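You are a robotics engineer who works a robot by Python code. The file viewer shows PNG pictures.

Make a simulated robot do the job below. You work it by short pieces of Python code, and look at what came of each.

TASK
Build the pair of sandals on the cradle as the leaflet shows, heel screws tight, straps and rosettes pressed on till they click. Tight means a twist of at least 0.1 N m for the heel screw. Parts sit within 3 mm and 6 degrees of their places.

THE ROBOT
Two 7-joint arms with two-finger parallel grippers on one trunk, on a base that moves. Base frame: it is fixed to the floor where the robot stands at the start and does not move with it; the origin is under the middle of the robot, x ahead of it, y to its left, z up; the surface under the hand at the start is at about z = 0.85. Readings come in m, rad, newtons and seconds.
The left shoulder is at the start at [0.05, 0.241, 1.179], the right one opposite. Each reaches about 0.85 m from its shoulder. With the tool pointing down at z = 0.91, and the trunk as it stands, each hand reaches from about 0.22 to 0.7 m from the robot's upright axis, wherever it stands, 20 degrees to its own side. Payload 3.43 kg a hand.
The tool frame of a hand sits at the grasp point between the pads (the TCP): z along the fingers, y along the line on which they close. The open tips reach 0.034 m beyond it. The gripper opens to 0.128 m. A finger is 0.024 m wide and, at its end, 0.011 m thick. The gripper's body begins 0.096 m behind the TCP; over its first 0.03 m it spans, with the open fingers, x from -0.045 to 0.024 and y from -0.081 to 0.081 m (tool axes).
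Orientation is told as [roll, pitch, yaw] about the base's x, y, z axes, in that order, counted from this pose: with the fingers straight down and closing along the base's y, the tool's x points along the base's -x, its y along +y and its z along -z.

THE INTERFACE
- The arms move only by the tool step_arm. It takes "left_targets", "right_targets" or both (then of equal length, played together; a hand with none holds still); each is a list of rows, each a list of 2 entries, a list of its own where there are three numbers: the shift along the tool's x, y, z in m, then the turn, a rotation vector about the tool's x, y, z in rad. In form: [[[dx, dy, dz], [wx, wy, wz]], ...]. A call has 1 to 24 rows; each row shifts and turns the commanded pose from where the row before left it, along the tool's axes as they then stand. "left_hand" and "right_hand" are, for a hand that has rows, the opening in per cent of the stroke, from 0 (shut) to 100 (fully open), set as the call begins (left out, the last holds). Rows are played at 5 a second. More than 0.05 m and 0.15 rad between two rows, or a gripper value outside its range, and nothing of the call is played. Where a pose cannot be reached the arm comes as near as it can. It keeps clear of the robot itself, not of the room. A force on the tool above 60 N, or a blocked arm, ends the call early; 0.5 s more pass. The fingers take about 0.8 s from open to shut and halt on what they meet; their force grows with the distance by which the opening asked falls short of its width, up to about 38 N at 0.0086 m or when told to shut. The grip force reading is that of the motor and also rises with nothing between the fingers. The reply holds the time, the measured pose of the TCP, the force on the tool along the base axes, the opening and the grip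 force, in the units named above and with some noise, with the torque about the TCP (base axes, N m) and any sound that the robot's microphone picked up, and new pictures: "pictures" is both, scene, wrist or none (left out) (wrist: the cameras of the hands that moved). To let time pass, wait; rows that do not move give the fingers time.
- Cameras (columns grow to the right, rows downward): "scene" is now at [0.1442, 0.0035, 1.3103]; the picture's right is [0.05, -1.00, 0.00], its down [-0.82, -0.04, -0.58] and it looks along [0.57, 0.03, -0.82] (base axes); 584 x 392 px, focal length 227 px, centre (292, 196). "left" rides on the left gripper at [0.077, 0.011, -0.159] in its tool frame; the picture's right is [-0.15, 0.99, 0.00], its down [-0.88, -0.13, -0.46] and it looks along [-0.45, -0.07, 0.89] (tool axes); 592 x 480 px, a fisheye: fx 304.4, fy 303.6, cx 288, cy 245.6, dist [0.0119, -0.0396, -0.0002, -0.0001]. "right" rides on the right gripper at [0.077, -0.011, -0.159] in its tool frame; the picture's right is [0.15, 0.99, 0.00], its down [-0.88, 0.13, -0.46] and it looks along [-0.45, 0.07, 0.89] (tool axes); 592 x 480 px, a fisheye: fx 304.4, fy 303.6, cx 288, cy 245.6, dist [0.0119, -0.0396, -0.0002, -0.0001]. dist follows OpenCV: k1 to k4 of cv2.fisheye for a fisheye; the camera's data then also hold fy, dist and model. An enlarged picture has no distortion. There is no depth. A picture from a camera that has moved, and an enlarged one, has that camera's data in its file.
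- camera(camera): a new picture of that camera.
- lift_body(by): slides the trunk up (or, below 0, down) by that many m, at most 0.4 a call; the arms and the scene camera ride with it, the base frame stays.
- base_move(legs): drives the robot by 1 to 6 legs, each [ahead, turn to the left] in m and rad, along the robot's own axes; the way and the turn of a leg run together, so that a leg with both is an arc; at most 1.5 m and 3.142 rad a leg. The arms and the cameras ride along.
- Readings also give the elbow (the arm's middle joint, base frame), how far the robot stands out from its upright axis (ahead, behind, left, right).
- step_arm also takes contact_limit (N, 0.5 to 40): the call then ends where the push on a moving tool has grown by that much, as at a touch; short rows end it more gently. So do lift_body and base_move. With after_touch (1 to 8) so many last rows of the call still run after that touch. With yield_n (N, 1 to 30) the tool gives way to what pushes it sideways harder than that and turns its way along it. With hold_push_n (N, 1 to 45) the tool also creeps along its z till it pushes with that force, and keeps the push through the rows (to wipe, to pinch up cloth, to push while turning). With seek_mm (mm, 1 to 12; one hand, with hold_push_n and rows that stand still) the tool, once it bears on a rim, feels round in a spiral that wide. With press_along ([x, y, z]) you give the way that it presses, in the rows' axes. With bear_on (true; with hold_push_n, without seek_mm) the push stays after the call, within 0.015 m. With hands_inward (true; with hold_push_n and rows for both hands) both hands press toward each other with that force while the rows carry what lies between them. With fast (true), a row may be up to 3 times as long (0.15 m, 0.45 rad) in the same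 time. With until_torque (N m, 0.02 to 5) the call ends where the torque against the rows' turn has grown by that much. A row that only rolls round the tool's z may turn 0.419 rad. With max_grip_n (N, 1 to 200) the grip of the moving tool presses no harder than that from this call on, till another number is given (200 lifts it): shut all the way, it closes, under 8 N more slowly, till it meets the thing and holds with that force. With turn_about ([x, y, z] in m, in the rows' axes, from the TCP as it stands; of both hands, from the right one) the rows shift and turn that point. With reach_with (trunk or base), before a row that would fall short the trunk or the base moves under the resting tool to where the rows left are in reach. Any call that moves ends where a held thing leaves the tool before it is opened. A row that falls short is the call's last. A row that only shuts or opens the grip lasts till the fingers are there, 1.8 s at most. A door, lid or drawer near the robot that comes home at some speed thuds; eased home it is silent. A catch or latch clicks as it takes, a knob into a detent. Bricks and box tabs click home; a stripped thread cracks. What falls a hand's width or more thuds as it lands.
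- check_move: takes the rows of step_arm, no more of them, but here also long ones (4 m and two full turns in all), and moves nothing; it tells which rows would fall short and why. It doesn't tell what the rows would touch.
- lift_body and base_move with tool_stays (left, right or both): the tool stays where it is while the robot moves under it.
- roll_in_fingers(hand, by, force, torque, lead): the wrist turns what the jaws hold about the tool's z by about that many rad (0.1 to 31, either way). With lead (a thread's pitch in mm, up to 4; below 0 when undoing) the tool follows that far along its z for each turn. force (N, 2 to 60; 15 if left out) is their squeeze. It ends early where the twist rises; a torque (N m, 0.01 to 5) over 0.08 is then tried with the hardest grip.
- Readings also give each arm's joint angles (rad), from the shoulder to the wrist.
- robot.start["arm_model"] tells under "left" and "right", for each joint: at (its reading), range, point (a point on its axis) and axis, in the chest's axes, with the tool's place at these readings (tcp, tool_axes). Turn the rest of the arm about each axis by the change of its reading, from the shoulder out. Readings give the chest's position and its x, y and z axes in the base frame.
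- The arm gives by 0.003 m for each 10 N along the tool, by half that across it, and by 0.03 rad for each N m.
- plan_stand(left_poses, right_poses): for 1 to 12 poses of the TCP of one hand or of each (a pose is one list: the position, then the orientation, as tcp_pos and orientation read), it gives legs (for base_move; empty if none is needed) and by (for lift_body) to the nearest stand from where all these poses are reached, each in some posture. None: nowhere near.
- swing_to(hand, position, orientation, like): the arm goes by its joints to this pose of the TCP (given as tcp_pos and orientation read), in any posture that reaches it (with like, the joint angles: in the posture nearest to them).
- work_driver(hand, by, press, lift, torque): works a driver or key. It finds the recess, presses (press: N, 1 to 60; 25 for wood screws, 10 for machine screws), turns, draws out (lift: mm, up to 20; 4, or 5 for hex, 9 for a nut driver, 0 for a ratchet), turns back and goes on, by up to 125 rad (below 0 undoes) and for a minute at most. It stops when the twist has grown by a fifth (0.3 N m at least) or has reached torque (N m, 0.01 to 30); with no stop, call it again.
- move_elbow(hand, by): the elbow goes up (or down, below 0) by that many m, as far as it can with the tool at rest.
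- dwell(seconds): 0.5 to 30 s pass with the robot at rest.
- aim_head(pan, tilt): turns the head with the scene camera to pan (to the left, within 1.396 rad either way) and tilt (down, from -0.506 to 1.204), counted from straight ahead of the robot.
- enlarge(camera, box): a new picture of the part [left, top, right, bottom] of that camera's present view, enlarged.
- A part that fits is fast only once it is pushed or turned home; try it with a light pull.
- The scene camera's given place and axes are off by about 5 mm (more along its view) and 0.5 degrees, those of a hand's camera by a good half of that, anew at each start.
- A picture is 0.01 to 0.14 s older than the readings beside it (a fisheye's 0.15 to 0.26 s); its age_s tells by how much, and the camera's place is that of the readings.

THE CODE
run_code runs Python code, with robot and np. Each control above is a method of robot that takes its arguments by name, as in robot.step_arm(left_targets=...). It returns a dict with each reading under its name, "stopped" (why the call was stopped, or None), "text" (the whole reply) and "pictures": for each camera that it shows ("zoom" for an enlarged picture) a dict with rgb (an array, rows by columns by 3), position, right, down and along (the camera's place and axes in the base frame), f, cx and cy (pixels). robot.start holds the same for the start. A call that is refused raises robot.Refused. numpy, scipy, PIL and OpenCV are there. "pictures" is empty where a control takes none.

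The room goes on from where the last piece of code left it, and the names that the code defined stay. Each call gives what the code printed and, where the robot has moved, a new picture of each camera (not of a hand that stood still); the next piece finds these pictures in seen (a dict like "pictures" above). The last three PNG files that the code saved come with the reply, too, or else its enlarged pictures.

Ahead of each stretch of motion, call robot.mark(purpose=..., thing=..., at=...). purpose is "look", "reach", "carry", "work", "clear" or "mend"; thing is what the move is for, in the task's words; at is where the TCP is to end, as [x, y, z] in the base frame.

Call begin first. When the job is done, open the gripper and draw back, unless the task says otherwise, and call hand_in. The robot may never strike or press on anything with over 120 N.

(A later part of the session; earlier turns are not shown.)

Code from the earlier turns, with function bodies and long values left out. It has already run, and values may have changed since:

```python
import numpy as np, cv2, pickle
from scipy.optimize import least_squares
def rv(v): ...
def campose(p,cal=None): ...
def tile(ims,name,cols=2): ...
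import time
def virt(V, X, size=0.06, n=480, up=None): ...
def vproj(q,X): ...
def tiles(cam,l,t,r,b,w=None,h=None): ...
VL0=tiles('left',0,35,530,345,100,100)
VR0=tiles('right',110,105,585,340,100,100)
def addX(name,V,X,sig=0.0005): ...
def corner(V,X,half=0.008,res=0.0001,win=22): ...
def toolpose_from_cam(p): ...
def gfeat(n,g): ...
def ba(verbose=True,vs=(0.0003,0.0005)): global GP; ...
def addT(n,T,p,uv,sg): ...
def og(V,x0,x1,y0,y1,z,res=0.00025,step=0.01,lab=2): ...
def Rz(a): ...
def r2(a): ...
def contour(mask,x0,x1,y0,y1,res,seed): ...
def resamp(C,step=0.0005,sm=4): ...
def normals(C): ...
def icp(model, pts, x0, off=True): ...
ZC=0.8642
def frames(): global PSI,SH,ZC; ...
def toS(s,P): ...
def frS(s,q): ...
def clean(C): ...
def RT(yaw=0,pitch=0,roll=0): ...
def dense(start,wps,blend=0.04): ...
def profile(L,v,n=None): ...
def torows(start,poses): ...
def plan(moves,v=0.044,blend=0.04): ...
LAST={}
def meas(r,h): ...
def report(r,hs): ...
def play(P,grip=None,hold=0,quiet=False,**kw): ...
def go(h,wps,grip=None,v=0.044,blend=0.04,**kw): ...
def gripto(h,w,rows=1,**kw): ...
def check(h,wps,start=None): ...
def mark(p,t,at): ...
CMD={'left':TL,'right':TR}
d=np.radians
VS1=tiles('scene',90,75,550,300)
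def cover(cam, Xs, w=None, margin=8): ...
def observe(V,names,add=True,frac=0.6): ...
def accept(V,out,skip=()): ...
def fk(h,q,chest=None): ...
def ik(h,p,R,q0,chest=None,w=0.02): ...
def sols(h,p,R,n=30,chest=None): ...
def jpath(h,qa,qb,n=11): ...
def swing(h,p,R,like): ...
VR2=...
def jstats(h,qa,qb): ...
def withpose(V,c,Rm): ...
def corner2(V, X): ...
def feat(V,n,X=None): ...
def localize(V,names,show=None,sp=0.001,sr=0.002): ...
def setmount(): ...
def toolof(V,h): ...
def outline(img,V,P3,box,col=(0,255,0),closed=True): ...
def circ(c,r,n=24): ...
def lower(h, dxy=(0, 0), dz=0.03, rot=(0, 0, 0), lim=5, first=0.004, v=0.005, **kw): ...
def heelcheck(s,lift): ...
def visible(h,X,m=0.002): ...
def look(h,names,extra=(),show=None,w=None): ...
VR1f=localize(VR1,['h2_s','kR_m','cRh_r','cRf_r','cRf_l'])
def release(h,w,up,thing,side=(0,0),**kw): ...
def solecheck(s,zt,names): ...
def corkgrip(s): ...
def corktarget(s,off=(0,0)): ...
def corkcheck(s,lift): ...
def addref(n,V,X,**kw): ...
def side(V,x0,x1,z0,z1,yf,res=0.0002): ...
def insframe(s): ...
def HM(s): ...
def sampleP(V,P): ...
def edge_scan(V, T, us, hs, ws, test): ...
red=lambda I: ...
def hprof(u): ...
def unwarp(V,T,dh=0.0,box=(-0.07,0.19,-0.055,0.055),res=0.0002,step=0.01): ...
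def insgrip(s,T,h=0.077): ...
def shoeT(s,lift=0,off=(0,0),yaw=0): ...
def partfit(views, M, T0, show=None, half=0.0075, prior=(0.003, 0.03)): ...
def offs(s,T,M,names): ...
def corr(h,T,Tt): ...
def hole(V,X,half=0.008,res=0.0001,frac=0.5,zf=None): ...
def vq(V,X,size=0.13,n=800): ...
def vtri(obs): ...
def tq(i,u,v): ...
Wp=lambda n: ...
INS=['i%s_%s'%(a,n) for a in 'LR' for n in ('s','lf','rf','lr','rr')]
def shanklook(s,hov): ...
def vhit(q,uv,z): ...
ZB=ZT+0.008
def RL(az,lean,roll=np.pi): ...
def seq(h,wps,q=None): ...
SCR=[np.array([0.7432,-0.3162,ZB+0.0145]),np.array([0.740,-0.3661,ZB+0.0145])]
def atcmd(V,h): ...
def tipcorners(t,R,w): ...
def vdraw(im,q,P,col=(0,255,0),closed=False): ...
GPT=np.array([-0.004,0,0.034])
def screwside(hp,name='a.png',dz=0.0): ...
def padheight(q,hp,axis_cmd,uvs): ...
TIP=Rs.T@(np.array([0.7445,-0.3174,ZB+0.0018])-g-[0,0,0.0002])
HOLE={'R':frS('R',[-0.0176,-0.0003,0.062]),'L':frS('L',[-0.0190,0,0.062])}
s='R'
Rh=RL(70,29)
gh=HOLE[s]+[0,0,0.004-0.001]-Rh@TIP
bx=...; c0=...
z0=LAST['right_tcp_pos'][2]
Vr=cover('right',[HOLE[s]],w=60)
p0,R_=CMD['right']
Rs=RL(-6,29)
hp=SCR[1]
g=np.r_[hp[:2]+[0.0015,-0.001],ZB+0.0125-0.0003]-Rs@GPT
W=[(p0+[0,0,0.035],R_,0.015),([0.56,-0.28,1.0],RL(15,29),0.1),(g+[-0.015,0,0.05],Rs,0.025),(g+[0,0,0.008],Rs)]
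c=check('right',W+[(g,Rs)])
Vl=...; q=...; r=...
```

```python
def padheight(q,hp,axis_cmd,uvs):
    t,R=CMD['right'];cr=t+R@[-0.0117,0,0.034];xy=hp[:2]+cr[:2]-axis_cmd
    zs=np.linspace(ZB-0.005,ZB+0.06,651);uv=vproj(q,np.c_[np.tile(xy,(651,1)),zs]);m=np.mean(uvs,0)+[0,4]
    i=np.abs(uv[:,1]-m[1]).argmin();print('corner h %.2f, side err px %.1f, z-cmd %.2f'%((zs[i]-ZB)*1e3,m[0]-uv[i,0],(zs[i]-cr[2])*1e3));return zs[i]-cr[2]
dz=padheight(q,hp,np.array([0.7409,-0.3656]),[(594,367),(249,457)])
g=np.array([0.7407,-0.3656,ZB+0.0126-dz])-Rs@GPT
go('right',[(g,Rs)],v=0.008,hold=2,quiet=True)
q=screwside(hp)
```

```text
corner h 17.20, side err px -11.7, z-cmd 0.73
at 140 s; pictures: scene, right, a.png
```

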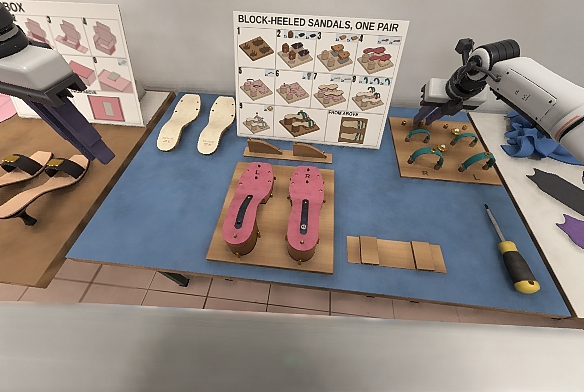

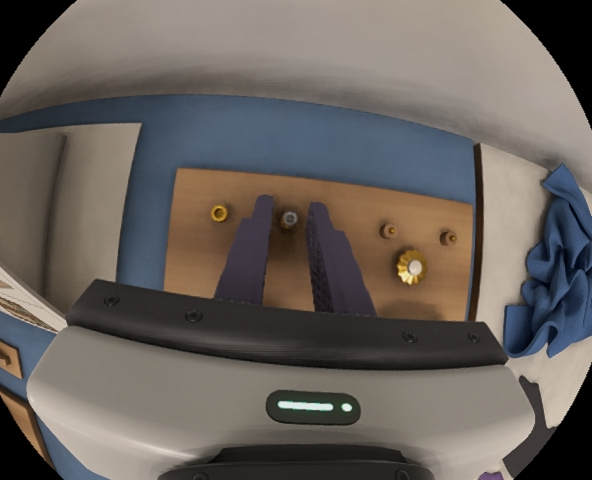

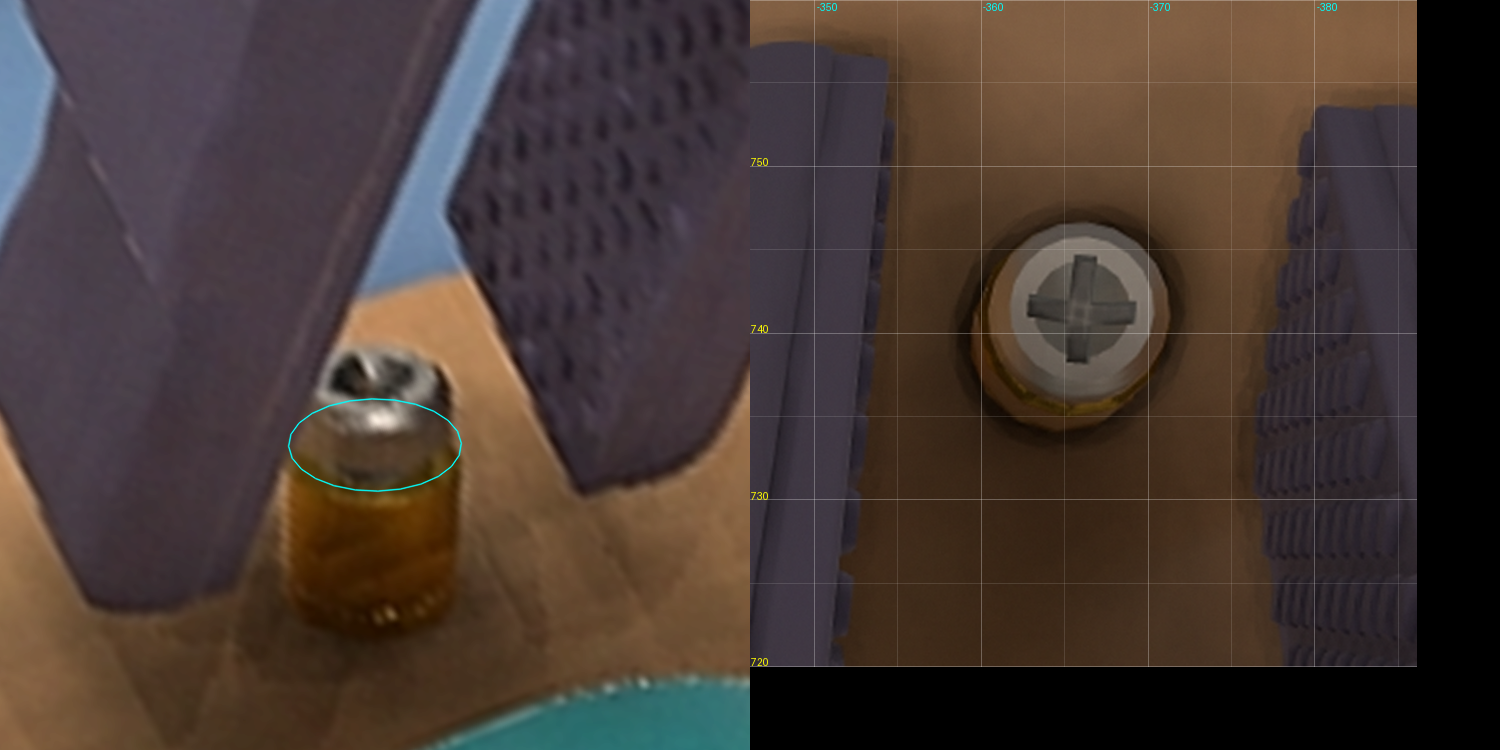

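```python
ax=np.array([0.7413,-0.3658]);dz=padheight(q,hp,ax,[(584,494),(236,587)])
cr=g+Rs@[-0.0117,0,0.034];edge=cr[2]+dz-ZB+np.linalg.norm(cr[:2]-ax)*np.tan(d(29));print(edge)
g=g+[0,-0.0001,0.0126-edge]
r=play({'right':[(g,Rs)]*6},{'right':0},max_grip_n=10)
TIP=Rs.T@(np.r_[ax,ZB+0.0018]-g-[0,0,dz]);print(TIP)
if 0.0095<r['right_grip_width']<0.0109:
    s='L';Rh=RL(70,29);gh=HOLE[s]+[0.0005,0.0003,0.004-0.0005]-Rh@TIP
    mark('carry','heel screw',gh-[0,0,0.009])
    go('right',[(g+[0,0,0.016],Rs)],v=0.008,quiet=True)
    W=[(g+[-0.005,0,0.075],Rs,0.03),([0.55,-0.25,1.01],RL(20,29),0.1),(gh+[0,0,0.04],Rh,0.025),(gh,Rh)]
    c=check('right',W+[(gh-[0,0,0.012],Rh)])
    r=go('right',W,hold=2,max_grip_n=13)
    sh=[];Vr=cover('right',[HOLE[s],frS(s,[-.045,0,.068])],w=70)
    Vl=cover('left',[HOLE[s]],w=60)
    c0=HOLE[s];bx=(c0[0]-.035,c0[0]+.02,c0[1]-.0275,c0[1]+.0275);Vr=atcmd(Vr,'right')
    im=og(Vr,*bx,ZC+0.066+0.0152,0.00008,0.005);outline(im,Vr,circ(c0,0.0053),bx)
    im2=og(Vr,*bx,ZC+0.062,0.00008,0.005);outline(im2,Vr,frS(s,[[0.02,.0073,0],[-.031,.007,0],[-.031,-.007,0],[.02,-.0067,0]]),bx)
    ql=virt(Vl,c0+[0,0,.005],0.05,690,up=[0,0,1])
    tile([im,im2,ql['rgb']],'a.png',3)
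```

```text
corner h 8.30, side err px -10.9, z-cmd 0.17
0.012376084886694363
right t=142.6 tcp [ 727.9 -364.   903.3] err [0.1 0.3 2. ] mrad [-3. -3.  4.] F [0.3, -0.4, 0.5] T [-0.04, -0.03, 0.03] w 0.0103 gf 8.5
  STOP: None | ["right joints allow a turn about the tool's z of: [2.793, -3.316]"]
[-0.0085  0.      0.0434]
right every row is in reach
right t=148.1 tcp [333.1 103.9 973.8] err [-1.  -0.7  0.6] mrad [ 2. -1.  8.] F [-0.2, 0.1, 0.3] T [0.01, 0.0, 0.0] w 0.0102 gf 11.3
  STOP: None | ["right joints allow a turn about the tool's z of: [2.793, -3.665]"]
at 148 s; pictures: scene, right
```

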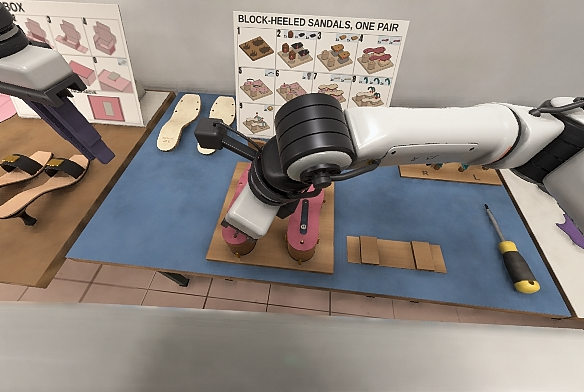

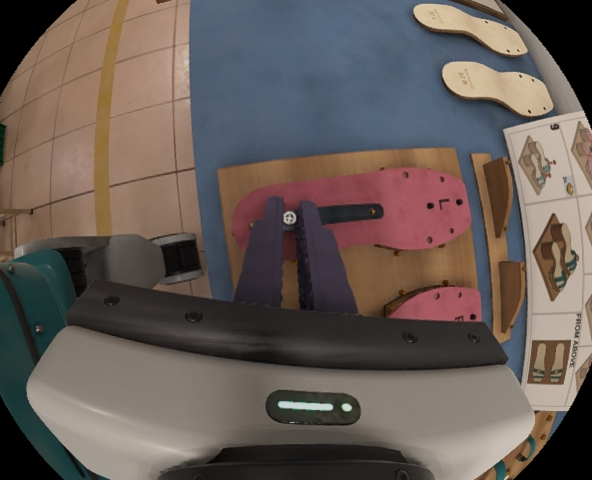

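View /workdir/runs/start0/a.png

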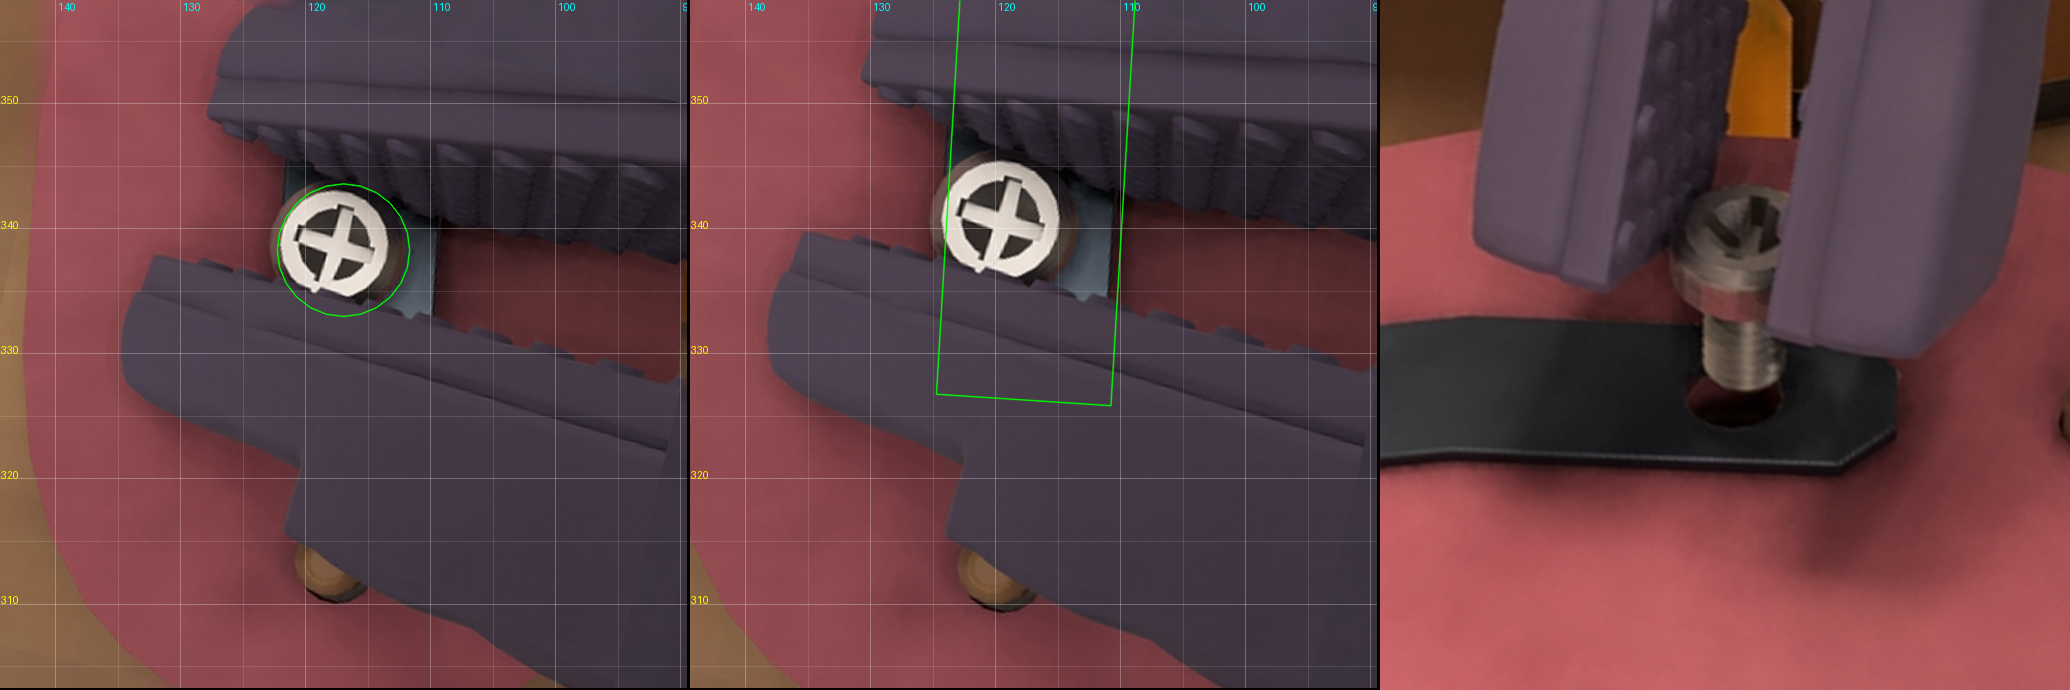

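```python
z0=LAST['right_tcp_pos'][2]
r=lower('right',(0.0007,0.0),0.013,(0,0,0),lim=3,first=0.002,v=0.002)
print('went down',(z0-r['right_tcp_pos'][2])*1000)
Vl=cover('left',[HOLE[s]],w=60)
tile([virt(Vl,c0+[0,0,.005],0.05,690,up=[0,0,1])['rgb']],'a.png')
```

```text
right t=150.2 tcp [334.5 103.8 965.6] err [-0.3 -0.8  5.4] mrad [-2. -3.  5.] F [-0.1, 0.3, -0.7] T [0.01, 0.01, -0.02] w 0.0102 gf 12.1
  STOP: stopped in row 8 (right hand): the force on the tool changed by as much as was asked; the commanded pose now lies on the row's line, as far along as the tool got | ["right joints allow a turn about the tool's z of: [2.793, -3.84]", "stopped in row 8 (right hand): the force on the tool changed by as much as was asked; the commanded pose now lies on the row's line, as far along as the tool got"]
went down 8.199999999999985
at 150 s; pictures: scene, right, a.png
```

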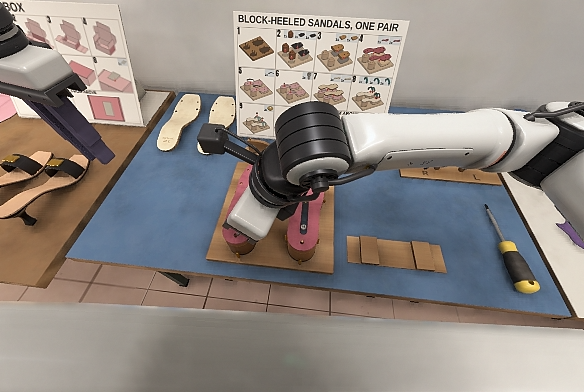

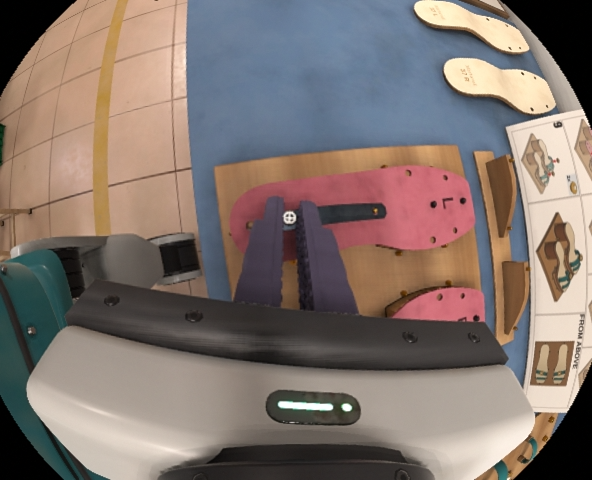

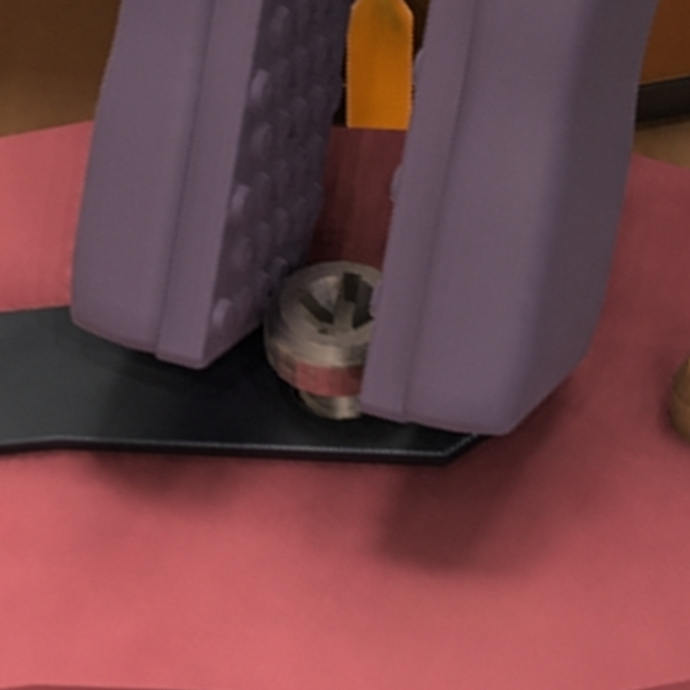

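```python
def rayto(V,X):
    c,_=campose(V[0]);v=np.array(X)-c;return c,v/np.linalg.norm(v)
def triX(obs):
    A=np.zeros((3,3));b=np.zeros(3);L=[]
    for V,X in obs:
        c,dd=rayto(V,X);Mx=np.eye(3)-np.outer(dd,dd);A+=Mx;b+=Mx@c;L.append((Mx,c))
    X=np.linalg.solve(A,b);return X,[round(float(np.linalg.norm(Mx@(X-c)))*1000,2) for Mx,c in L]
z_=0.865
DT=triX([(VS1,[.4483,-.4380,z_]),(VR2,[.4462,-.4438,z_]),(VL0,[.4528,-.4347,z_])]);print(DT)
ob=[(VS1,.265,-.4373),(VS1,.300,-.4379),(VS1,.37,-.4372),(VR0,.265,-.4370),(VR0,.300,-.4382),(VR0,.358,-.4395),(VR0,.395,-.4410),(VR1f,.265,-.4358),(VR1f,.300,-.4376),(VR1f,.358,-.4406),(VR1f,.40,-.4428),(VL0,.40,-.4348),(VL0,.435,-.4347),(VS1,.44,-.4376)]
def f(x):
    a=np.array([0.265,x[0],x[1]]);b=np.array([0.45,x[2],x[3]]);u=(b-a)/np.linalg.norm(b-a);r=[]
    for V,xx,yy in ob:
        c,dd=rayto(V,[xx,yy,z_]);n=np.cross(u,dd);r.append((c-a)@n/np.linalg.norm(n))
    return np.array(r)*1000
s_=least_squares(f,[-.436,.867,-.445,.856]);x=s_.x;print(x,np.round(s_.fun,2))
a=np.array([0.265,x[0],x[1]]);b=np.array([0.45,x[2],x[3]]);DU=(b-a)/np.linalg.norm(b-a);print(DU,np.degrees([np.arctan2(DU[1],DU[0]),np.arcsin(DU[2])]))
DA=a;daz=np.degrees(np.arctan2(DU[1],DU[0]));dlean=90+np.degrees(np.arcsin(DU[2]))
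gd=DA+DU*0.012   # TCP 26 mm into the handle
p0,R_=CMD['right']
def Rhalf(az,lean,roll): return RL(az,lean,d(roll))
for name,W in (('cam up',[(p0+[0,0,0.05],R_),([0.40,-0.25,0.99],RL(30,35)),([0.40,-0.44,0.95],RL(5,55)),([0.34,-0.44,0.93],RL(daz,75)),(gd+[0,0,0.05],RL(daz,dlean)),(gd,RL(daz,dlean))]),
               ('cam down',[(p0+[0,0,0.05],R_),([0.40,-0.25,0.99],Rhalf(30,35,90)),([0.40,-0.44,0.97],Rhalf(5,55,30)),([0.32,-0.44,0.97],Rhalf(daz,75,0)),(gd+[0,0,0.05],Rhalf(daz,dlean,0)),(gd,Rhalf(daz,dlean,0))])):
    print(name);seq('right',W);check('right',W)
```

```text
(array([ 0.4547, -0.4468,  0.8555]), [0.4, 0.48, 0.33])
[-0.4356  0.8671 -0.4473  0.8549] [ 0.3  -0.19  0.19 -0.33 -0.42  0.06 -0.25  0.19  0.18  0.15  0.1   0.36 -0.05 -0.23]
[ 0.9958 -0.0629 -0.066 ] [-3.613  -3.7857]
cam up
[0.335 0.105 1.016] [ 1.49  0.22 -1.36  2.07 -1.84  1.36  0.62] el [ 0.36 -0.29  1.16] err 0.0000 0.000
[ 0.4  -0.25  0.99] [ 1.3   1.5  -1.27  2.45 -1.84  1.05  0.49] el [ 0.09 -0.55  1.17] err 0.0000 0.000
[ 0.4  -0.44  0.95] [ 1.39  2.01 -1.82  2.31 -2.46  0.34  0.78] el [-0.06 -0.53  1.19] err 0.0000 0.000
[ 0.34 -0.44  0.93] [ 1.95  2.54 -2.46  2.34 -2.83  0.09  0.59] el [-0.17 -0.43  1.07] err 0.0039 0.043
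[ 0.277 -0.436  0.916] [ 1.66  2.54 -2.54  2.26 -2.28 -0.46 -0.02] el [-0.2  -0.43  1.14] err 0.0148 0.087
[ 0.277 -0.436  0.866] [ 1.74  2.54 -2.54  2.16 -2.62 -0.39  0.31] el [-0.19 -0.43  1.12] err 0.0323 0.187
right right hand would fall short: row 4, 5, 6 (row 4: joint 2, 5 at its end (1 is at the shoulder); short by 0.004 m and 0.017 rad; another posture of the arm reaches the last pose; with reach_with the robot looks for a place from which the rows are in reach)
cam down
[0.335 0.105 1.016] [ 1.49  0.22 -1.36  2.07 -1.84  1.36  0.62] el [ 0.36 -0.29  1.16] err 0.0000 0.000
[ 0.4  -0.25  0.99] [ 1.17  1.49 -1.14  2.45 -1.84  1.06  2.06] el [ 0.09 -0.55  1.17] err 0.0000 0.000
[ 0.4  -0.44  0.97] [ 1.81  2.1  -2.02  2.33 -2.11  0.55  2.97] el [-0.09 -0.52  1.14] err 0.0000 0.000
[ 0.32 -0.44  0.97] [ 1.48  2.37 -2.27  2.46 -1.27 -0.36  2.35] el [-0.16 -0.47  1.19] err 0.0002 0.002
[ 0.277 -0.436  0.916] [ 1.09  1.85 -2.54  2.23 -1.62 -1.31  2.63] el [-0.02 -0.54  1.2 ] err 0.0001 0.001
[ 0.277 -0.436  0.866] [ 0.92  1.54 -2.54  2.06 -1.48 -1.59  2.63] el [ 0.06 -0.55  1.15] err 0.0000 0.000
right right hand would fall short: row 5 (row 5: the arm would meet the robot's body; short by 0.067 m and 0.192 rad; another posture of the arm reaches the last pose; with reach_with the robot looks for a place from which the rows are in reach)
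at 150 s; pictures: scene
```

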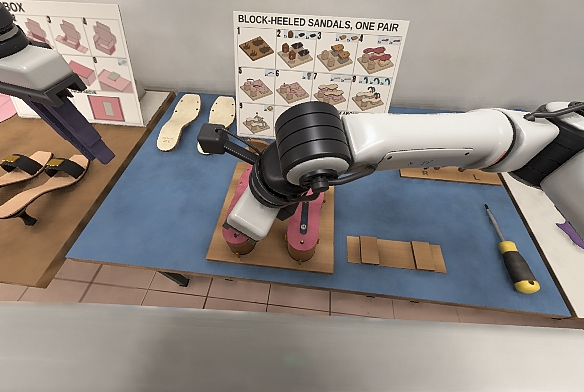

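```python
def chk(h,wps):
    r=robot.check_move(**{h+'_targets':torows(CMD[h],[(np.array(w[0],float),w[1]) for w in wps])});return r['text']
Rd=RL(daz,dlean)
t0=time.time();ok=[]
for x1,y1,z1,l1 in ((0.52,-0.25,0.98,55),(0.56,-0.30,0.97,65),(0.46,-0.20,0.98,60)):
  for x2,z2,l2 in ((0.50,0.95,86),(0.44,0.94,86),(0.55,0.95,80)):
    for y2,az2 in ((-0.44,daz),(-0.38,10),(-0.48,-15)):
        W=[(p0+[0,0,0.05],R_),([x1,y1,z1],RL(25,l1)),([x2,y2,z2],RL(az2,l2)),(gd+[0.02,0,0.05],Rd),(gd,Rd)]
        t=chk('right',W);print((x1,y1,l1),(x2,y2,l2),t[:150])
        if 'every row' in t: ok.append(W)
print(time.time()-t0)
```

```text
(0.52, -0.25, 55) (0.5, -0.44, 86) every row is in reach
(0.52, -0.25, 55) (0.5, -0.38, 86) every row is in reach
(0.52, -0.25, 55) (0.5, -0.48, 86) every row is in reach
(0.52, -0.25, 55) (0.44, -0.44, 86) every row is in reach
(0.52, -0.25, 55) (0.44, -0.38, 86) every row is in reach
(0.52, -0.25, 55) (0.44, -0.48, 86) every row is in reach
(0.52, -0.25, 55) (0.55, -0.44, 80) every row is in reach
(0.52, -0.25, 55) (0.55, -0.38, 80) every row is in reach
(0.52, -0.25, 55) (0.55, -0.48, 80) every row is in reach
(0.56, -0.3, 65) (0.5, -0.44, 86) every row is in reach
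(0.56, -0.3, 65) (0.5, -0.38, 86) every row is in reach
(0.56, -0.3, 65) (0.5, -0.48, 86) every row is in reach
(0.56, -0.3, 65) (0.44, -0.44, 86) every row is in reach
(0.56, -0.3, 65) (0.44, -0.38, 86) every row is in reach
(0.56, -0.3, 65) (0.44, -0.48, 86) every row is in reach
(0.56, -0.3, 65) (0.55, -0.44, 80) every row is in reach
(0.56, -0.3, 65) (0.55, -0.38, 80) every row is in reach
(0.56, -0.3, 65) (0.55, -0.48, 80) every row is in reach
(0.46, -0.2, 60) (0.5, -0.44, 86) every row is in reach
(0.46, -0.2, 60) (0.5, -0.38, 86) every row is in reach
(0.46, -0.2, 60) (0.5, -0.48, 86) every row is in reach
(0.46, -0.2, 60) (0.44, -0.44, 86) every row is in reach
(0.46, -0.2, 60) (0.44, -0.38, 86) every row is in reach
(0.46, -0.2, 60) (0.44, -0.48, 86) every row is in reach
(0.46, -0.2, 60) (0.55, -0.44, 80) every row is in reach
(0.46, -0.2, 60) (0.55, -0.38, 80) every row is in reach
(0.46, -0.2, 60) (0.55, -0.48, 80) every row is in reach
9.400889158248901
at 150 s; pictures: scene
```

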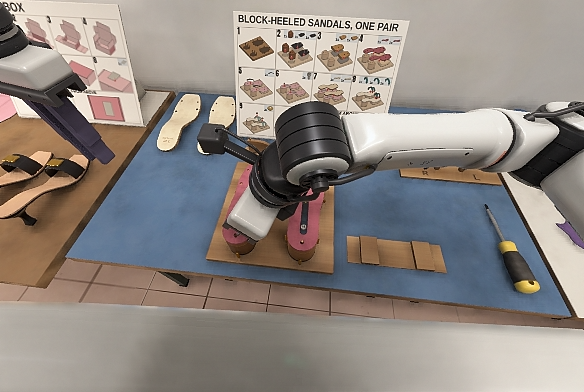

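```python
gd=DA+DU*0.018
out=[(p0+[0,0,0.05],R_,0.02),([0.46,-0.20,0.99],RL(25,58),0.1),([0.44,-0.41,0.965],RL(5,85),0.08),(gd+[0.01,0,0.075],Rd,0.03),(gd,Rd)]
q=seq('right',out)
for az in (60,90,30,0):
  for m2 in (([0.45,-0.22,1.04],RL(25,50)),([0.42,-0.20,1.08],RL(30,35))):
    back=[(gd+[0.01,0,0.075],Rd),([0.44,-0.41,0.975],RL(5,85)),m2,([0.331,-0.006,1.125],RL(az,0)),([0.331,-0.006,1.10],RL(az,0)),([0.339,0.117,1.125],RL(az,0)),([0.339,0.117,1.10],RL(az,0))]
    print(az,m2[0],chk('right',out+back)[:250])
q=seq('right',out+back)
```

```text
[0.335 0.105 1.016] [ 1.49  0.22 -1.36  2.07 -1.84  1.36  0.62] el [ 0.36 -0.29  1.16] err 0.0000 0.000
[ 0.46 -0.2   0.99] [ 1.07  1.36 -1.33  2.46 -2.66  0.78  1.05] el [ 0.12 -0.54  1.14] err 0.0000 0.000
[ 0.44  -0.41   0.965] [-0.76  0.73  0.45  2.2  -2.83  0.08  0.52] el [-0.09 -0.45  1.  ] err 0.0000 0.000
[ 0.293 -0.437  0.941] [-1.12  0.29  0.55  2.29 -2.83 -0.24  0.32] el [-0.21 -0.34  1.04] err 0.0125 0.064
[ 0.283 -0.437  0.866] [-1.12  0.36  0.43  2.06 -2.83 -0.45  0.28] el [-0.2  -0.36  1.04] err 0.0001 0.001
60 [0.45, -0.22, 1.04] right hand would fall short: row 4, 5, 6 (row 4: joint 1, 5 at its end (1 is at the shoulder); short by 0.025 m and 0.017 rad; another posture of the arm reaches the last pose; with reach_with the robot looks for a place from which the rows are in re
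60 [0.42, -0.2, 1.08] right hand would fall short: row 4, 5, 6, 8 (row 4: joint 1, 5 at its end (1 is at the shoulder); short by 0.025 m and 0.017 rad; another posture of the arm reaches the last pose; with reach_with the robot looks for a place from which the rows are in
90 [0.45, -0.22, 1.04] right hand would fall short: row 4, 5, 6 (row 4: joint 1, 5 at its end (1 is at the shoulder); short by 0.025 m and 0.017 rad; another posture of the arm reaches the last pose; with reach_with the robot looks for a place from which the rows are in re
90 [0.42, -0.2, 1.08] right hand would fall short: row 4, 5, 6, 8 (row 4: joint 1, 5 at its end (1 is at the shoulder); short by 0.025 m and 0.017 rad; another posture of the arm reaches the last pose; with reach_with the robot looks for a place from which the rows are in
30 [0.45, -0.22, 1.04] right hand would fall short: row 4, 5, 6 (row 4: joint 1, 5 at its end (1 is at the shoulder); short by 0.025 m and 0.017 rad; another posture of the arm reaches the last pose; with reach_with the robot looks for a place from which the rows are in re
30 [0.42, -0.2, 1.08] right hand would fall short: row 4, 5, 6, 8 (row 4: joint 1, 5 at its end (1 is at the shoulder); short by 0.025 m and 0.017 rad; another posture of the arm reaches the last pose; with reach_with the robot looks for a place from which the rows are in
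0 [0.45, -0.22, 1.04] right hand would fall short: row 4, 5, 6 (row 4: joint 1, 5 at its end (1 is at the shoulder); short by 0.025 m and 0.017 rad; another posture of the arm reaches the last pose; with reach_with the robot looks for a place from which the rows are in re
0 [0.42, -0.2, 1.08] right hand would fall short: row 4, 5, 6, 8 (row 4: joint 1, 5 at its end (1 is at the shoulder); short by 0.025 m and 0.017 rad; another posture of the arm reaches the last pose; with reach_with the robot looks for a place from which the rows are in
[0.335 0.105 1.016] [ 1.49  0.22 -1.36  2.07 -1.84  1.36  0.62] el [ 0.36 -0.29  1.16] err 0.0000 0.000
[ 0.46 -0.2   0.99] [ 1.07  1.36 -1.33  2.46 -2.66  0.78  1.05] el [ 0.12 -0.54  1.14] err 0.0000 0.000
[ 0.44  -0.41   0.965] [-0.76  0.73  0.45  2.2  -2.83  0.08  0.52] el [-0.09 -0.45  1.  ] err 0.0000 0.000
[ 0.293 -0.437  0.941] [-1.12  0.29  0.55  2.29 -2.83 -0.24  0.32] el [-0.21 -0.34  1.04] err 0.0125 0.064
[ 0.283 -0.437  0.866] [-1.12  0.36  0.43  2.06 -2.83 -0.45  0.28] el [-0.2  -0.36  1.04] err 0.0001 0.001
[ 0.293 -0.437  0.941] [-1.12  0.29  0.55  2.29 -2.83 -0.24  0.32] el [-0.21 -0.34  1.04] err 0.0125 0.064
[ 0.44  -0.41   0.975] [-0.77  0.73  0.48  2.22 -2.76  0.11  0.46] el [-0.09 -0.46  1.01] err 0.0000 0.000
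[ 0.42 -0.2   1.08] [-0.76  1.94  1.07  2.35 -1.55  1.06  0.65] el [ 0.15 -0.52  1.27] err 0.0000 0.000
[ 0.331 -0.006  1.125] [-1.    2.54  1.57  2.07 -1.02  1.38  1.48] el [ 0.27 -0.4   1.32] err 0.0425 0.248
[ 0.331 -0.006  1.1  ] [-1.07  2.54  1.57  2.11 -1.09  1.36  1.51] el [ 0.28 -0.4   1.31] err 0.0418 0.243
[0.339 0.117 1.125] [-1.08  2.54  1.57  2.12 -1.11  1.06  1.53] el [ 0.28 -0.4   1.31] err 0.1016 0.533
[0.339 0.117 1.1  ] [-1.12  2.54  1.55  2.15 -1.17  1.04  1.55] el [ 0.29 -0.4   1.29] err 0.1018 0.527
at 150 s; pictures: scene
```

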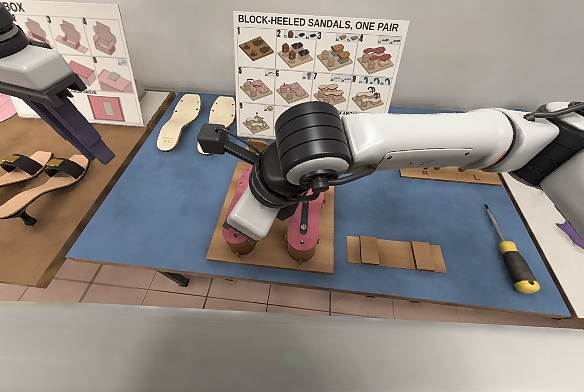

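```python
def trip(m1,m2,dz=0,dx=0,az=60,mb=([0.47,-0.22,1.04],(25,50))):
    a1=(gd+[0.055+dx,-0.002,0.068+dz],Rd,0.03);a2=(gd+[0.012+dx,0,0.028+dz],Rd,0.015)
    out=[(p0+[0,0,0.05],R_,0.02),m1,m2,a1,a2,(gd+[dx,0,0],Rd)]
    back=[a2,a1,(np.array(m2[0])+[0,0,0.01],m2[1],0.08),(mb[0],RL(*mb[1]),0.1),([0.331,-0.006,1.135],RL(az,0)),([0.331,-0.006,1.10],RL(az,0)),([0.339,0.117,1.125],RL(az,0)),([0.339,0.117,1.10],RL(az,0))]
    return out,back
res_=[]
for m1 in (([0.46,-0.20,0.99],RL(25,58),0.1),([0.52,-0.25,0.985],RL(25,55),0.1),([0.50,-0.28,0.985],RL(10,45),0.1)):
  for m2 in (([0.44,-0.41,0.965],RL(5,85),0.08),([0.45,-0.46,0.965],RL(-10,85),0.08),([0.47,-0.40,0.965],RL(18,75),0.08),([0.46,-0.44,0.965],RL(10,70),0.08)):
    row=[]
    for dz,dx in ((0,0),(0.012,-0.012)):
        o,b=trip(m1,m2,dz,dx);t=chk('right',o+b);row.append('ok' if 'every row' in t else t[29:95])
    print(m1[0],m2[0],row)
```

```text
[0.46, -0.2, 0.99] [0.44, -0.41, 0.965] ['ok', 'row 5, 7 (row 5: joint 1, 5 at its end (1 is at the shoulder); sho']
[0.46, -0.2, 0.99] [0.45, -0.46, 0.965] ['ok', 'row 5, 7 (row 5: joint 1, 5 at its end (1 is at the shoulder); sho']
[0.46, -0.2, 0.99] [0.47, -0.4, 0.965] ['row 11, 12, 13, 14 (row 11: joint 2 at its end (1 is at the should', 'row 5, 7, 11, 12, 13, 14 (row 5: joint 1, 5 at its end (1 is at th']
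[0.46, -0.2, 0.99] [0.46, -0.44, 0.965] ['row 11, 12, 13, 14 (row 11: joint 2 at its end (1 is at the should', 'row 5, 7, 11, 12, 13, 14 (row 5: joint 1, 5 at its end (1 is at th']
[0.52, -0.25, 0.985] [0.44, -0.41, 0.965] ['ok', 'row 5, 7 (row 5: joint 1, 5 at its end (1 is at the shoulder); sho']
[0.52, -0.25, 0.985] [0.45, -0.46, 0.965] ['ok', 'row 5, 7 (row 5: joint 1, 5 at its end (1 is at the shoulder); sho']
[0.52, -0.25, 0.985] [0.47, -0.4, 0.965] ['ok', 'ok']
[0.52, -0.25, 0.985] [0.46, -0.44, 0.965] ['row 11, 12, 13, 14 (row 11: joint 2 at its end (1 is at the should', 'row 5, 7, 11, 12, 13, 14 (row 5: joint 1, 5 at its end (1 is at th']
[0.5, -0.28, 0.985] [0.44, -0.41, 0.965] ['ok', 'row 5, 7 (row 5: joint 1, 5 at its end (1 is at the shoulder); sho']
[0.5, -0.28, 0.985] [0.45, -0.46, 0.965] ['ok', 'row 5, 7 (row 5: joint 1, 5 at its end (1 is at the shoulder); sho']
[0.5, -0.28, 0.985] [0.47, -0.4, 0.965] ['row 11, 12, 13, 14 (row 11: joint 2 at its end (1 is at the should', 'row 5, 7, 11, 12, 13, 14 (row 5: joint 1, 5 at its end (1 is at th']
[0.5, -0.28, 0.985] [0.46, -0.44, 0.965] ['row 4, 11, 12, 13, 14 (row 4: joint 2, 3 at its end (1 is at the s', 'row 4, 11, 12, 13, 14 (row 4: joint 2, 5 at its end (1 is at the s']
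at 150 s; pictures: scene
```

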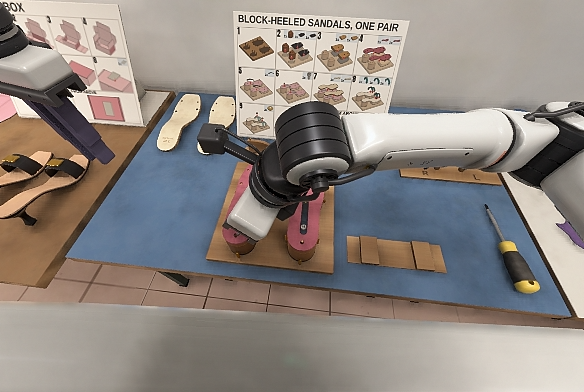

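```python
m1=([0.52,-0.25,0.985],RL(25,55),0.1);m2=([0.47,-0.40,0.965],RL(18,75),0.06)
o,b=trip(m1,m2)
def sub(start,wps,n):
    L,at=dense(start,wps);return [at(x) for x in np.linspace(0,L,n+1)[1:]]
for n in (12,14):
    so=sub(CMD['right'],o,n);sb=sub(so[-1],b[:5],22-n)+b[6:]
    print(n,chk('right',so+sb)[:200])
P=plan({'right':o[:-1]})['right'];print(len(P))
t=chk('right',[P[int(i)] for i in np.linspace(0,len(P)-1,22).round()]+[o[-1]]);print(t[:200])
q=seq('right',so)
```

```text
12 every row is in reach
14 every row is in reach
20
every row is in reach
[0.342 0.09  1.014] [ 1.49  0.28 -1.36  2.11 -1.86  1.35  0.64] el [ 0.35 -0.31  1.16] err 0.0000 0.000
[0.369 0.039 1.01 ] [ 1.44  0.48 -1.35  2.23 -1.94  1.32  0.66] el [ 0.33 -0.37  1.15] err 0.0000 0.000
[ 0.396 -0.012  1.006] [ 1.39  0.68 -1.33  2.31 -2.02  1.25  0.66] el [ 0.3  -0.42  1.14] err 0.0000 0.000
[ 0.423 -0.064  1.001] [ 1.33  0.88 -1.32  2.35 -2.09  1.16  0.64] el [ 0.26 -0.47  1.13] err 0.0000 0.000
[ 0.449 -0.115  0.997] [ 1.27  1.05 -1.3   2.35 -2.15  1.03  0.63] el [ 0.21 -0.5   1.13] err 0.0000 0.000
[ 0.476 -0.166  0.992] [ 1.21  1.2  -1.29  2.32 -2.2   0.88  0.63] el [ 0.17 -0.52  1.14] err 0.0000 0.000
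[ 0.497 -0.22   0.987] [ 1.14  1.33 -1.3   2.27 -2.28  0.71  0.66] el [ 0.13 -0.54  1.15] err 0.0000 0.000
[ 0.504 -0.277  0.981] [ 1.05  1.48 -1.32  2.23 -2.45  0.48  0.79] el [ 0.09 -0.55  1.16] err 0.0000 0.000
[ 0.492 -0.333  0.974] [ 1.74  1.65 -2.13  2.19 -2.83  0.23  1.09] el [ 0.04 -0.55  1.17] err 0.0007 0.007
[ 0.466 -0.384  0.965] [ 2.13  1.94 -2.53  2.15 -2.83  0.08  0.87] el [-0.03 -0.53  1.11] err 0.0000 0.000
[ 0.419 -0.415  0.953] [ 2.11  2.25 -2.54  2.2  -2.83  0.    0.67] el [-0.1  -0.49  1.07] err 0.0022 0.011
[ 0.365 -0.431  0.94 ] [ 2.06  2.54 -2.54  2.26 -2.78 -0.08  0.46] el [-0.16 -0.43  1.05] err 0.0058 0.032
[ 0.315 -0.438  0.913] [ 1.83  2.54 -2.54  2.24 -2.33 -0.29  0.03] el [-0.19 -0.43  1.1 ] err 0.0165 0.095
[ 0.283 -0.437  0.866] [ 1.76  2.54 -2.54  2.15 -2.64 -0.37  0.34] el [-0.19 -0.43  1.12] err 0.0324 0.187
at 150 s; pictures: scene
```

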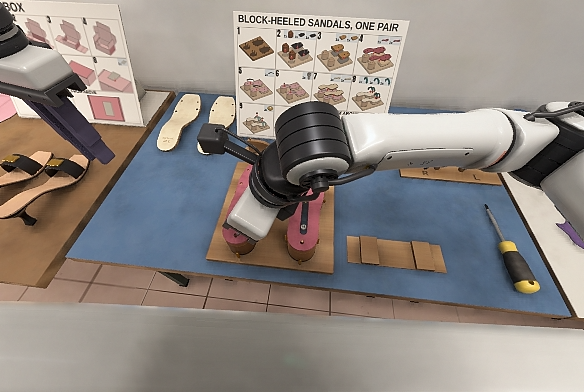

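```python
mark('clear','heel screw',p0+[0,0,0.04]);gripto('right',0.0175,quiet=True)
mark('reach','screwdriver',gd)
go('right',[(p0+[0,0,0.012],R_)],quiet=True)
r=go('right',o[:4],grip=0.058,hold=2);print(r['right_joint angles'],r['right_elbow'],r['chest position'])
print(chk('right',o[4:]+b)[:250])
```

```text
right t=157.3 tcp [ 339.3 -440.   933.4] err [ 1.4 -1.3 -0.5] mrad [-1. -3.  5.] F [-0.5, -0.1, 0.9] T [0.04, 0.02, 0.06] w 0.0575 gf 0.2
  STOP: None | ["right joints allow a turn about the tool's z of: [6.283, -1.745]"]
[-0.815, 0.106, 0.695, 2.243, -1.241, 0.396, -1.36] [-0.1645, -0.2856, 0.9578] [-0.0005, -0.0003, 1.1794]
every row is in reach
at 157 s; pictures: scene, right
```

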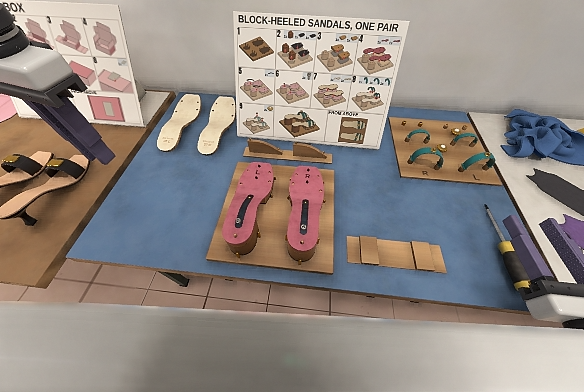

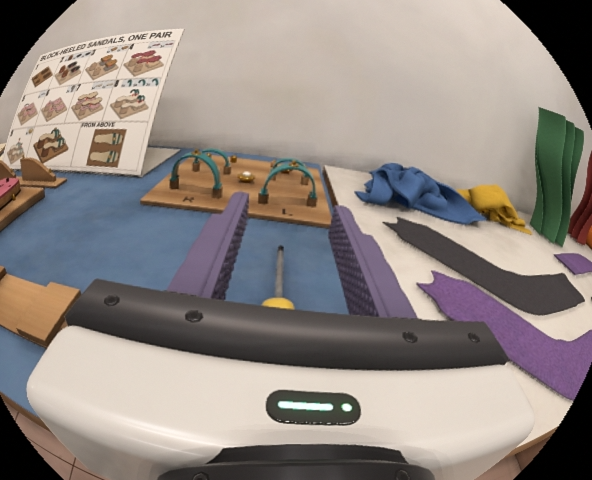

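```python
VR8=tiles('right',150,140,335,220,70,70)
r=go('right',[o[4],(gd+[0,0.001,0.006],Rd)],v=0.025,hold=2);print(r['right_joint angles'])
def tool_pts(V,h,pts):
    t,R=CMD[h];return [t+R@np.array(p) for p in pts]
Vr=cover('right',[DA+DU*x for x in (0,0.04,0.09,0.14,0.19)],w=80);Vs=cover('scene',[DA+DU*x for x in (-0.02,0.02,0.06,0.1,0.19)])
tile([og(atcmd(Vr,'right'),0.24,0.47,-0.49,-0.39,lambda X,Y:DA[2]+(X-DA[0])*DU[2]/DU[0],0.00025),virt(Vs,gd+[0.01,0,0],0.13,900,up=[0,0,1])['rgb']],'a.png')
```

```text
right t=159.1 tcp [ 283.3 -437.4  872.6] err [ 0.4 -1.7  0.7] mrad [-1. -3.  6.] F [0.6, 0.2, 0.0] T [0.03, 0.0, 0.01] w 0.0575 gf 0.1
  STOP: None | ["right joints allow a turn about the tool's z of: [5.934, -0.349]"]
[-0.778, -0.14, 0.798, 2.075, -1.038, 0.712, -1.73]
at 159 s; pictures: scene, right, a.png
```

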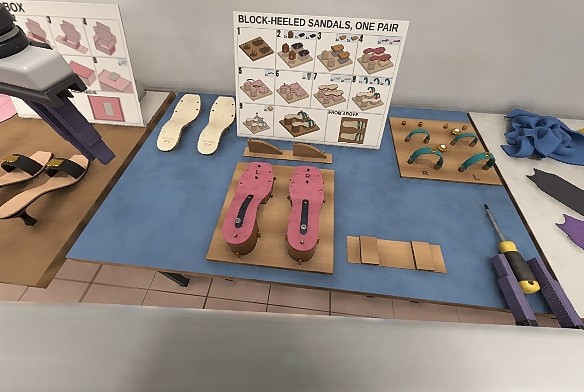

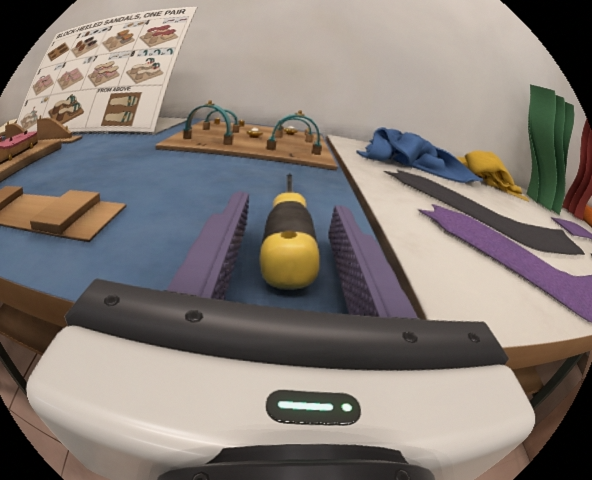

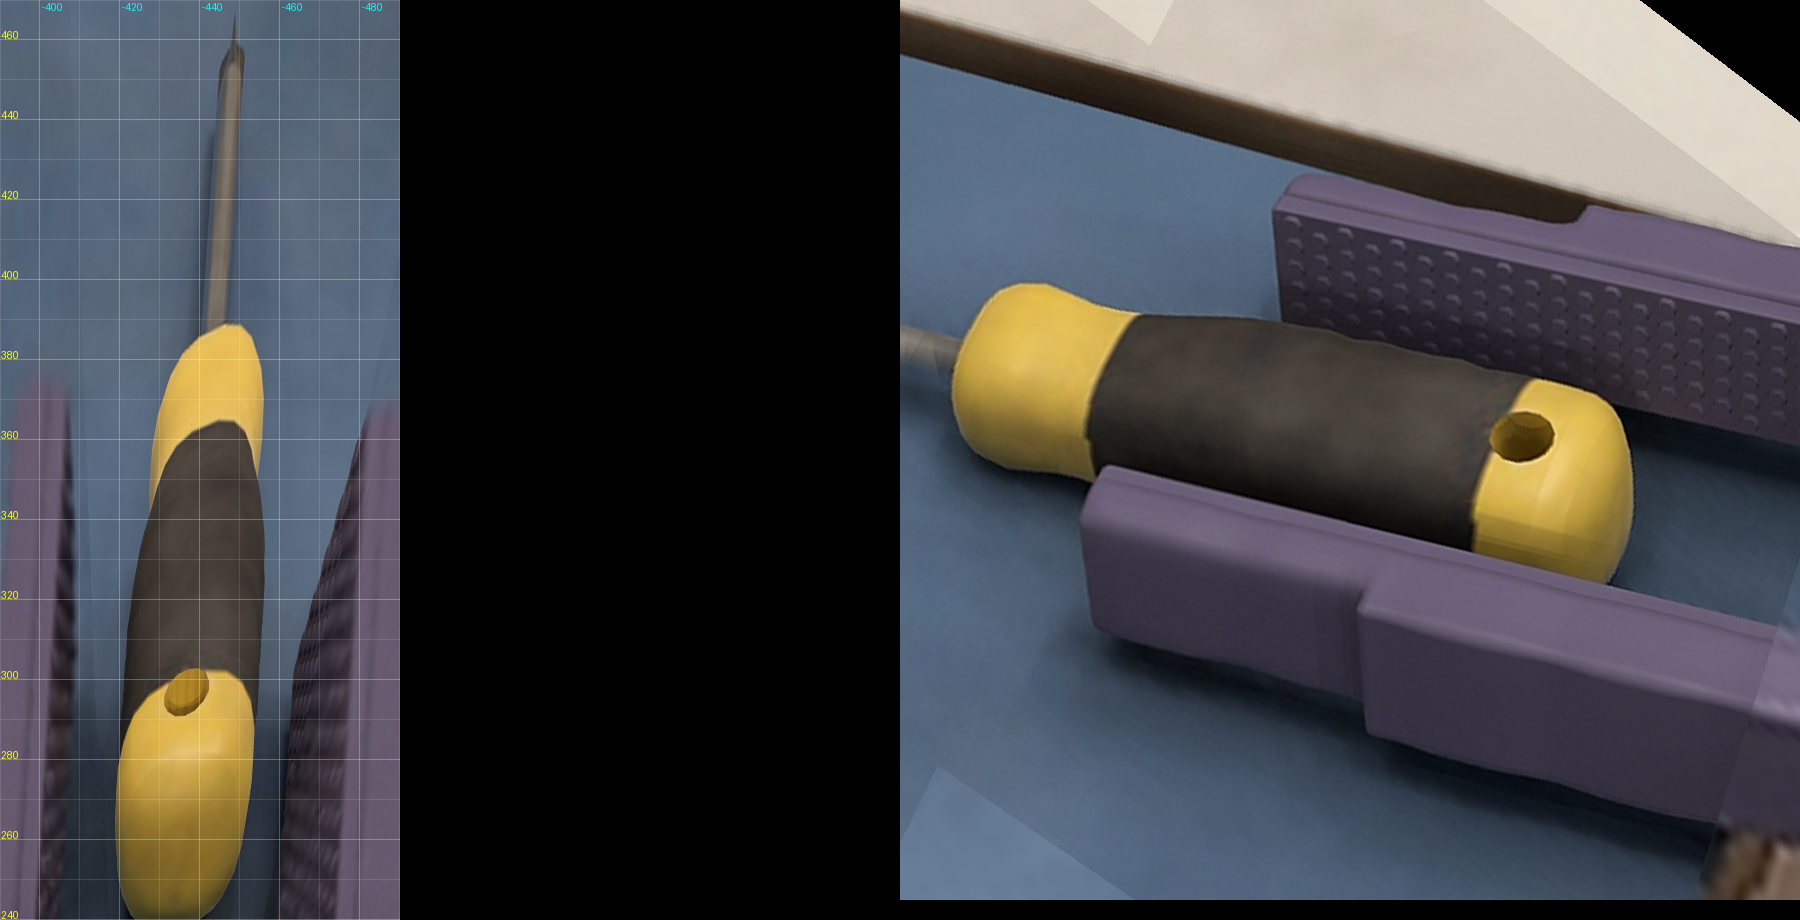

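```python
q=virt(Vs,gd+[0.01,0,0],0.13,900,up=[0,0,1]);t,R=CMD['right'];w=LAST['right_grip_width']/2+0.0008
print(R[:,0],R[:,1])
far=t+R@[0.0117,w*np.sign(-R[1,1]),0.034];near=t+R@[0.0117,-w*np.sign(-R[1,1]),0.034]
ob=np.array([(375,205),(208,466)]);print(vproj(q,[far,near]))
for dy in (-0.0017,-0.001,0):
    s_=least_squares(lambda x:(vproj(q,np.array([far,near])+[x[0],dy,x[1]])-ob).ravel(),[0,0],x_scale=1e-3);print(dy,s_.x*1000,s_.fun)
```

```text
[ 0.0659 -0.0042  0.9978] [-0.063 -0.998 -0.   ]
[[371.8792 203.7109]
 [203.1182 459.3889]]
-0.0017 [ 0.0768 -2.2598] [ 0.4522  3.0975 -0.3521 -3.0624]
-0.001 [-0.2039 -1.5724] [ 0.5841  2.899  -0.4837 -2.8606]
0 [-0.6049 -0.5904] [ 0.7734  2.6144 -0.6723 -2.5712]
at 159 s; pictures: none, as the robot has not moved
```

```python
gd2=gd+[0,0,0.0008];Rd2=rv([0,0.002,-0.004])@Rd
r=go('right',[(gd2,Rd2)],v=0.006,contact_limit=6)
r=gripto('right',0,max_grip_n=200)
```

```text
right t=160.0 tcp [ 283.7 -437.   865.8] err [ 0.8 -0.3 -0.9] mrad [-2. -5.  1.] F [-0.4, 0.4, 0.1] T [-0.03, 0.0, 0.0] w 0.0575 gf 0.0
  STOP: None | ["right joints allow a turn about the tool's z of: [5.934, -0.349]"]
right t=161.0 tcp [ 283.8 -437.   866. ] err [ 0.9 -0.3 -0.7] mrad [-3.  3. -0.] F [-0.9, 0.5, -0.3] T [0.04, 0.01, 0.01] w 0.0327 gf 37.9
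  STOP: None | ["right joints allow a turn about the tool's z of: [5.934, -0.349]"]
at 161 s; pictures: scene, right
```

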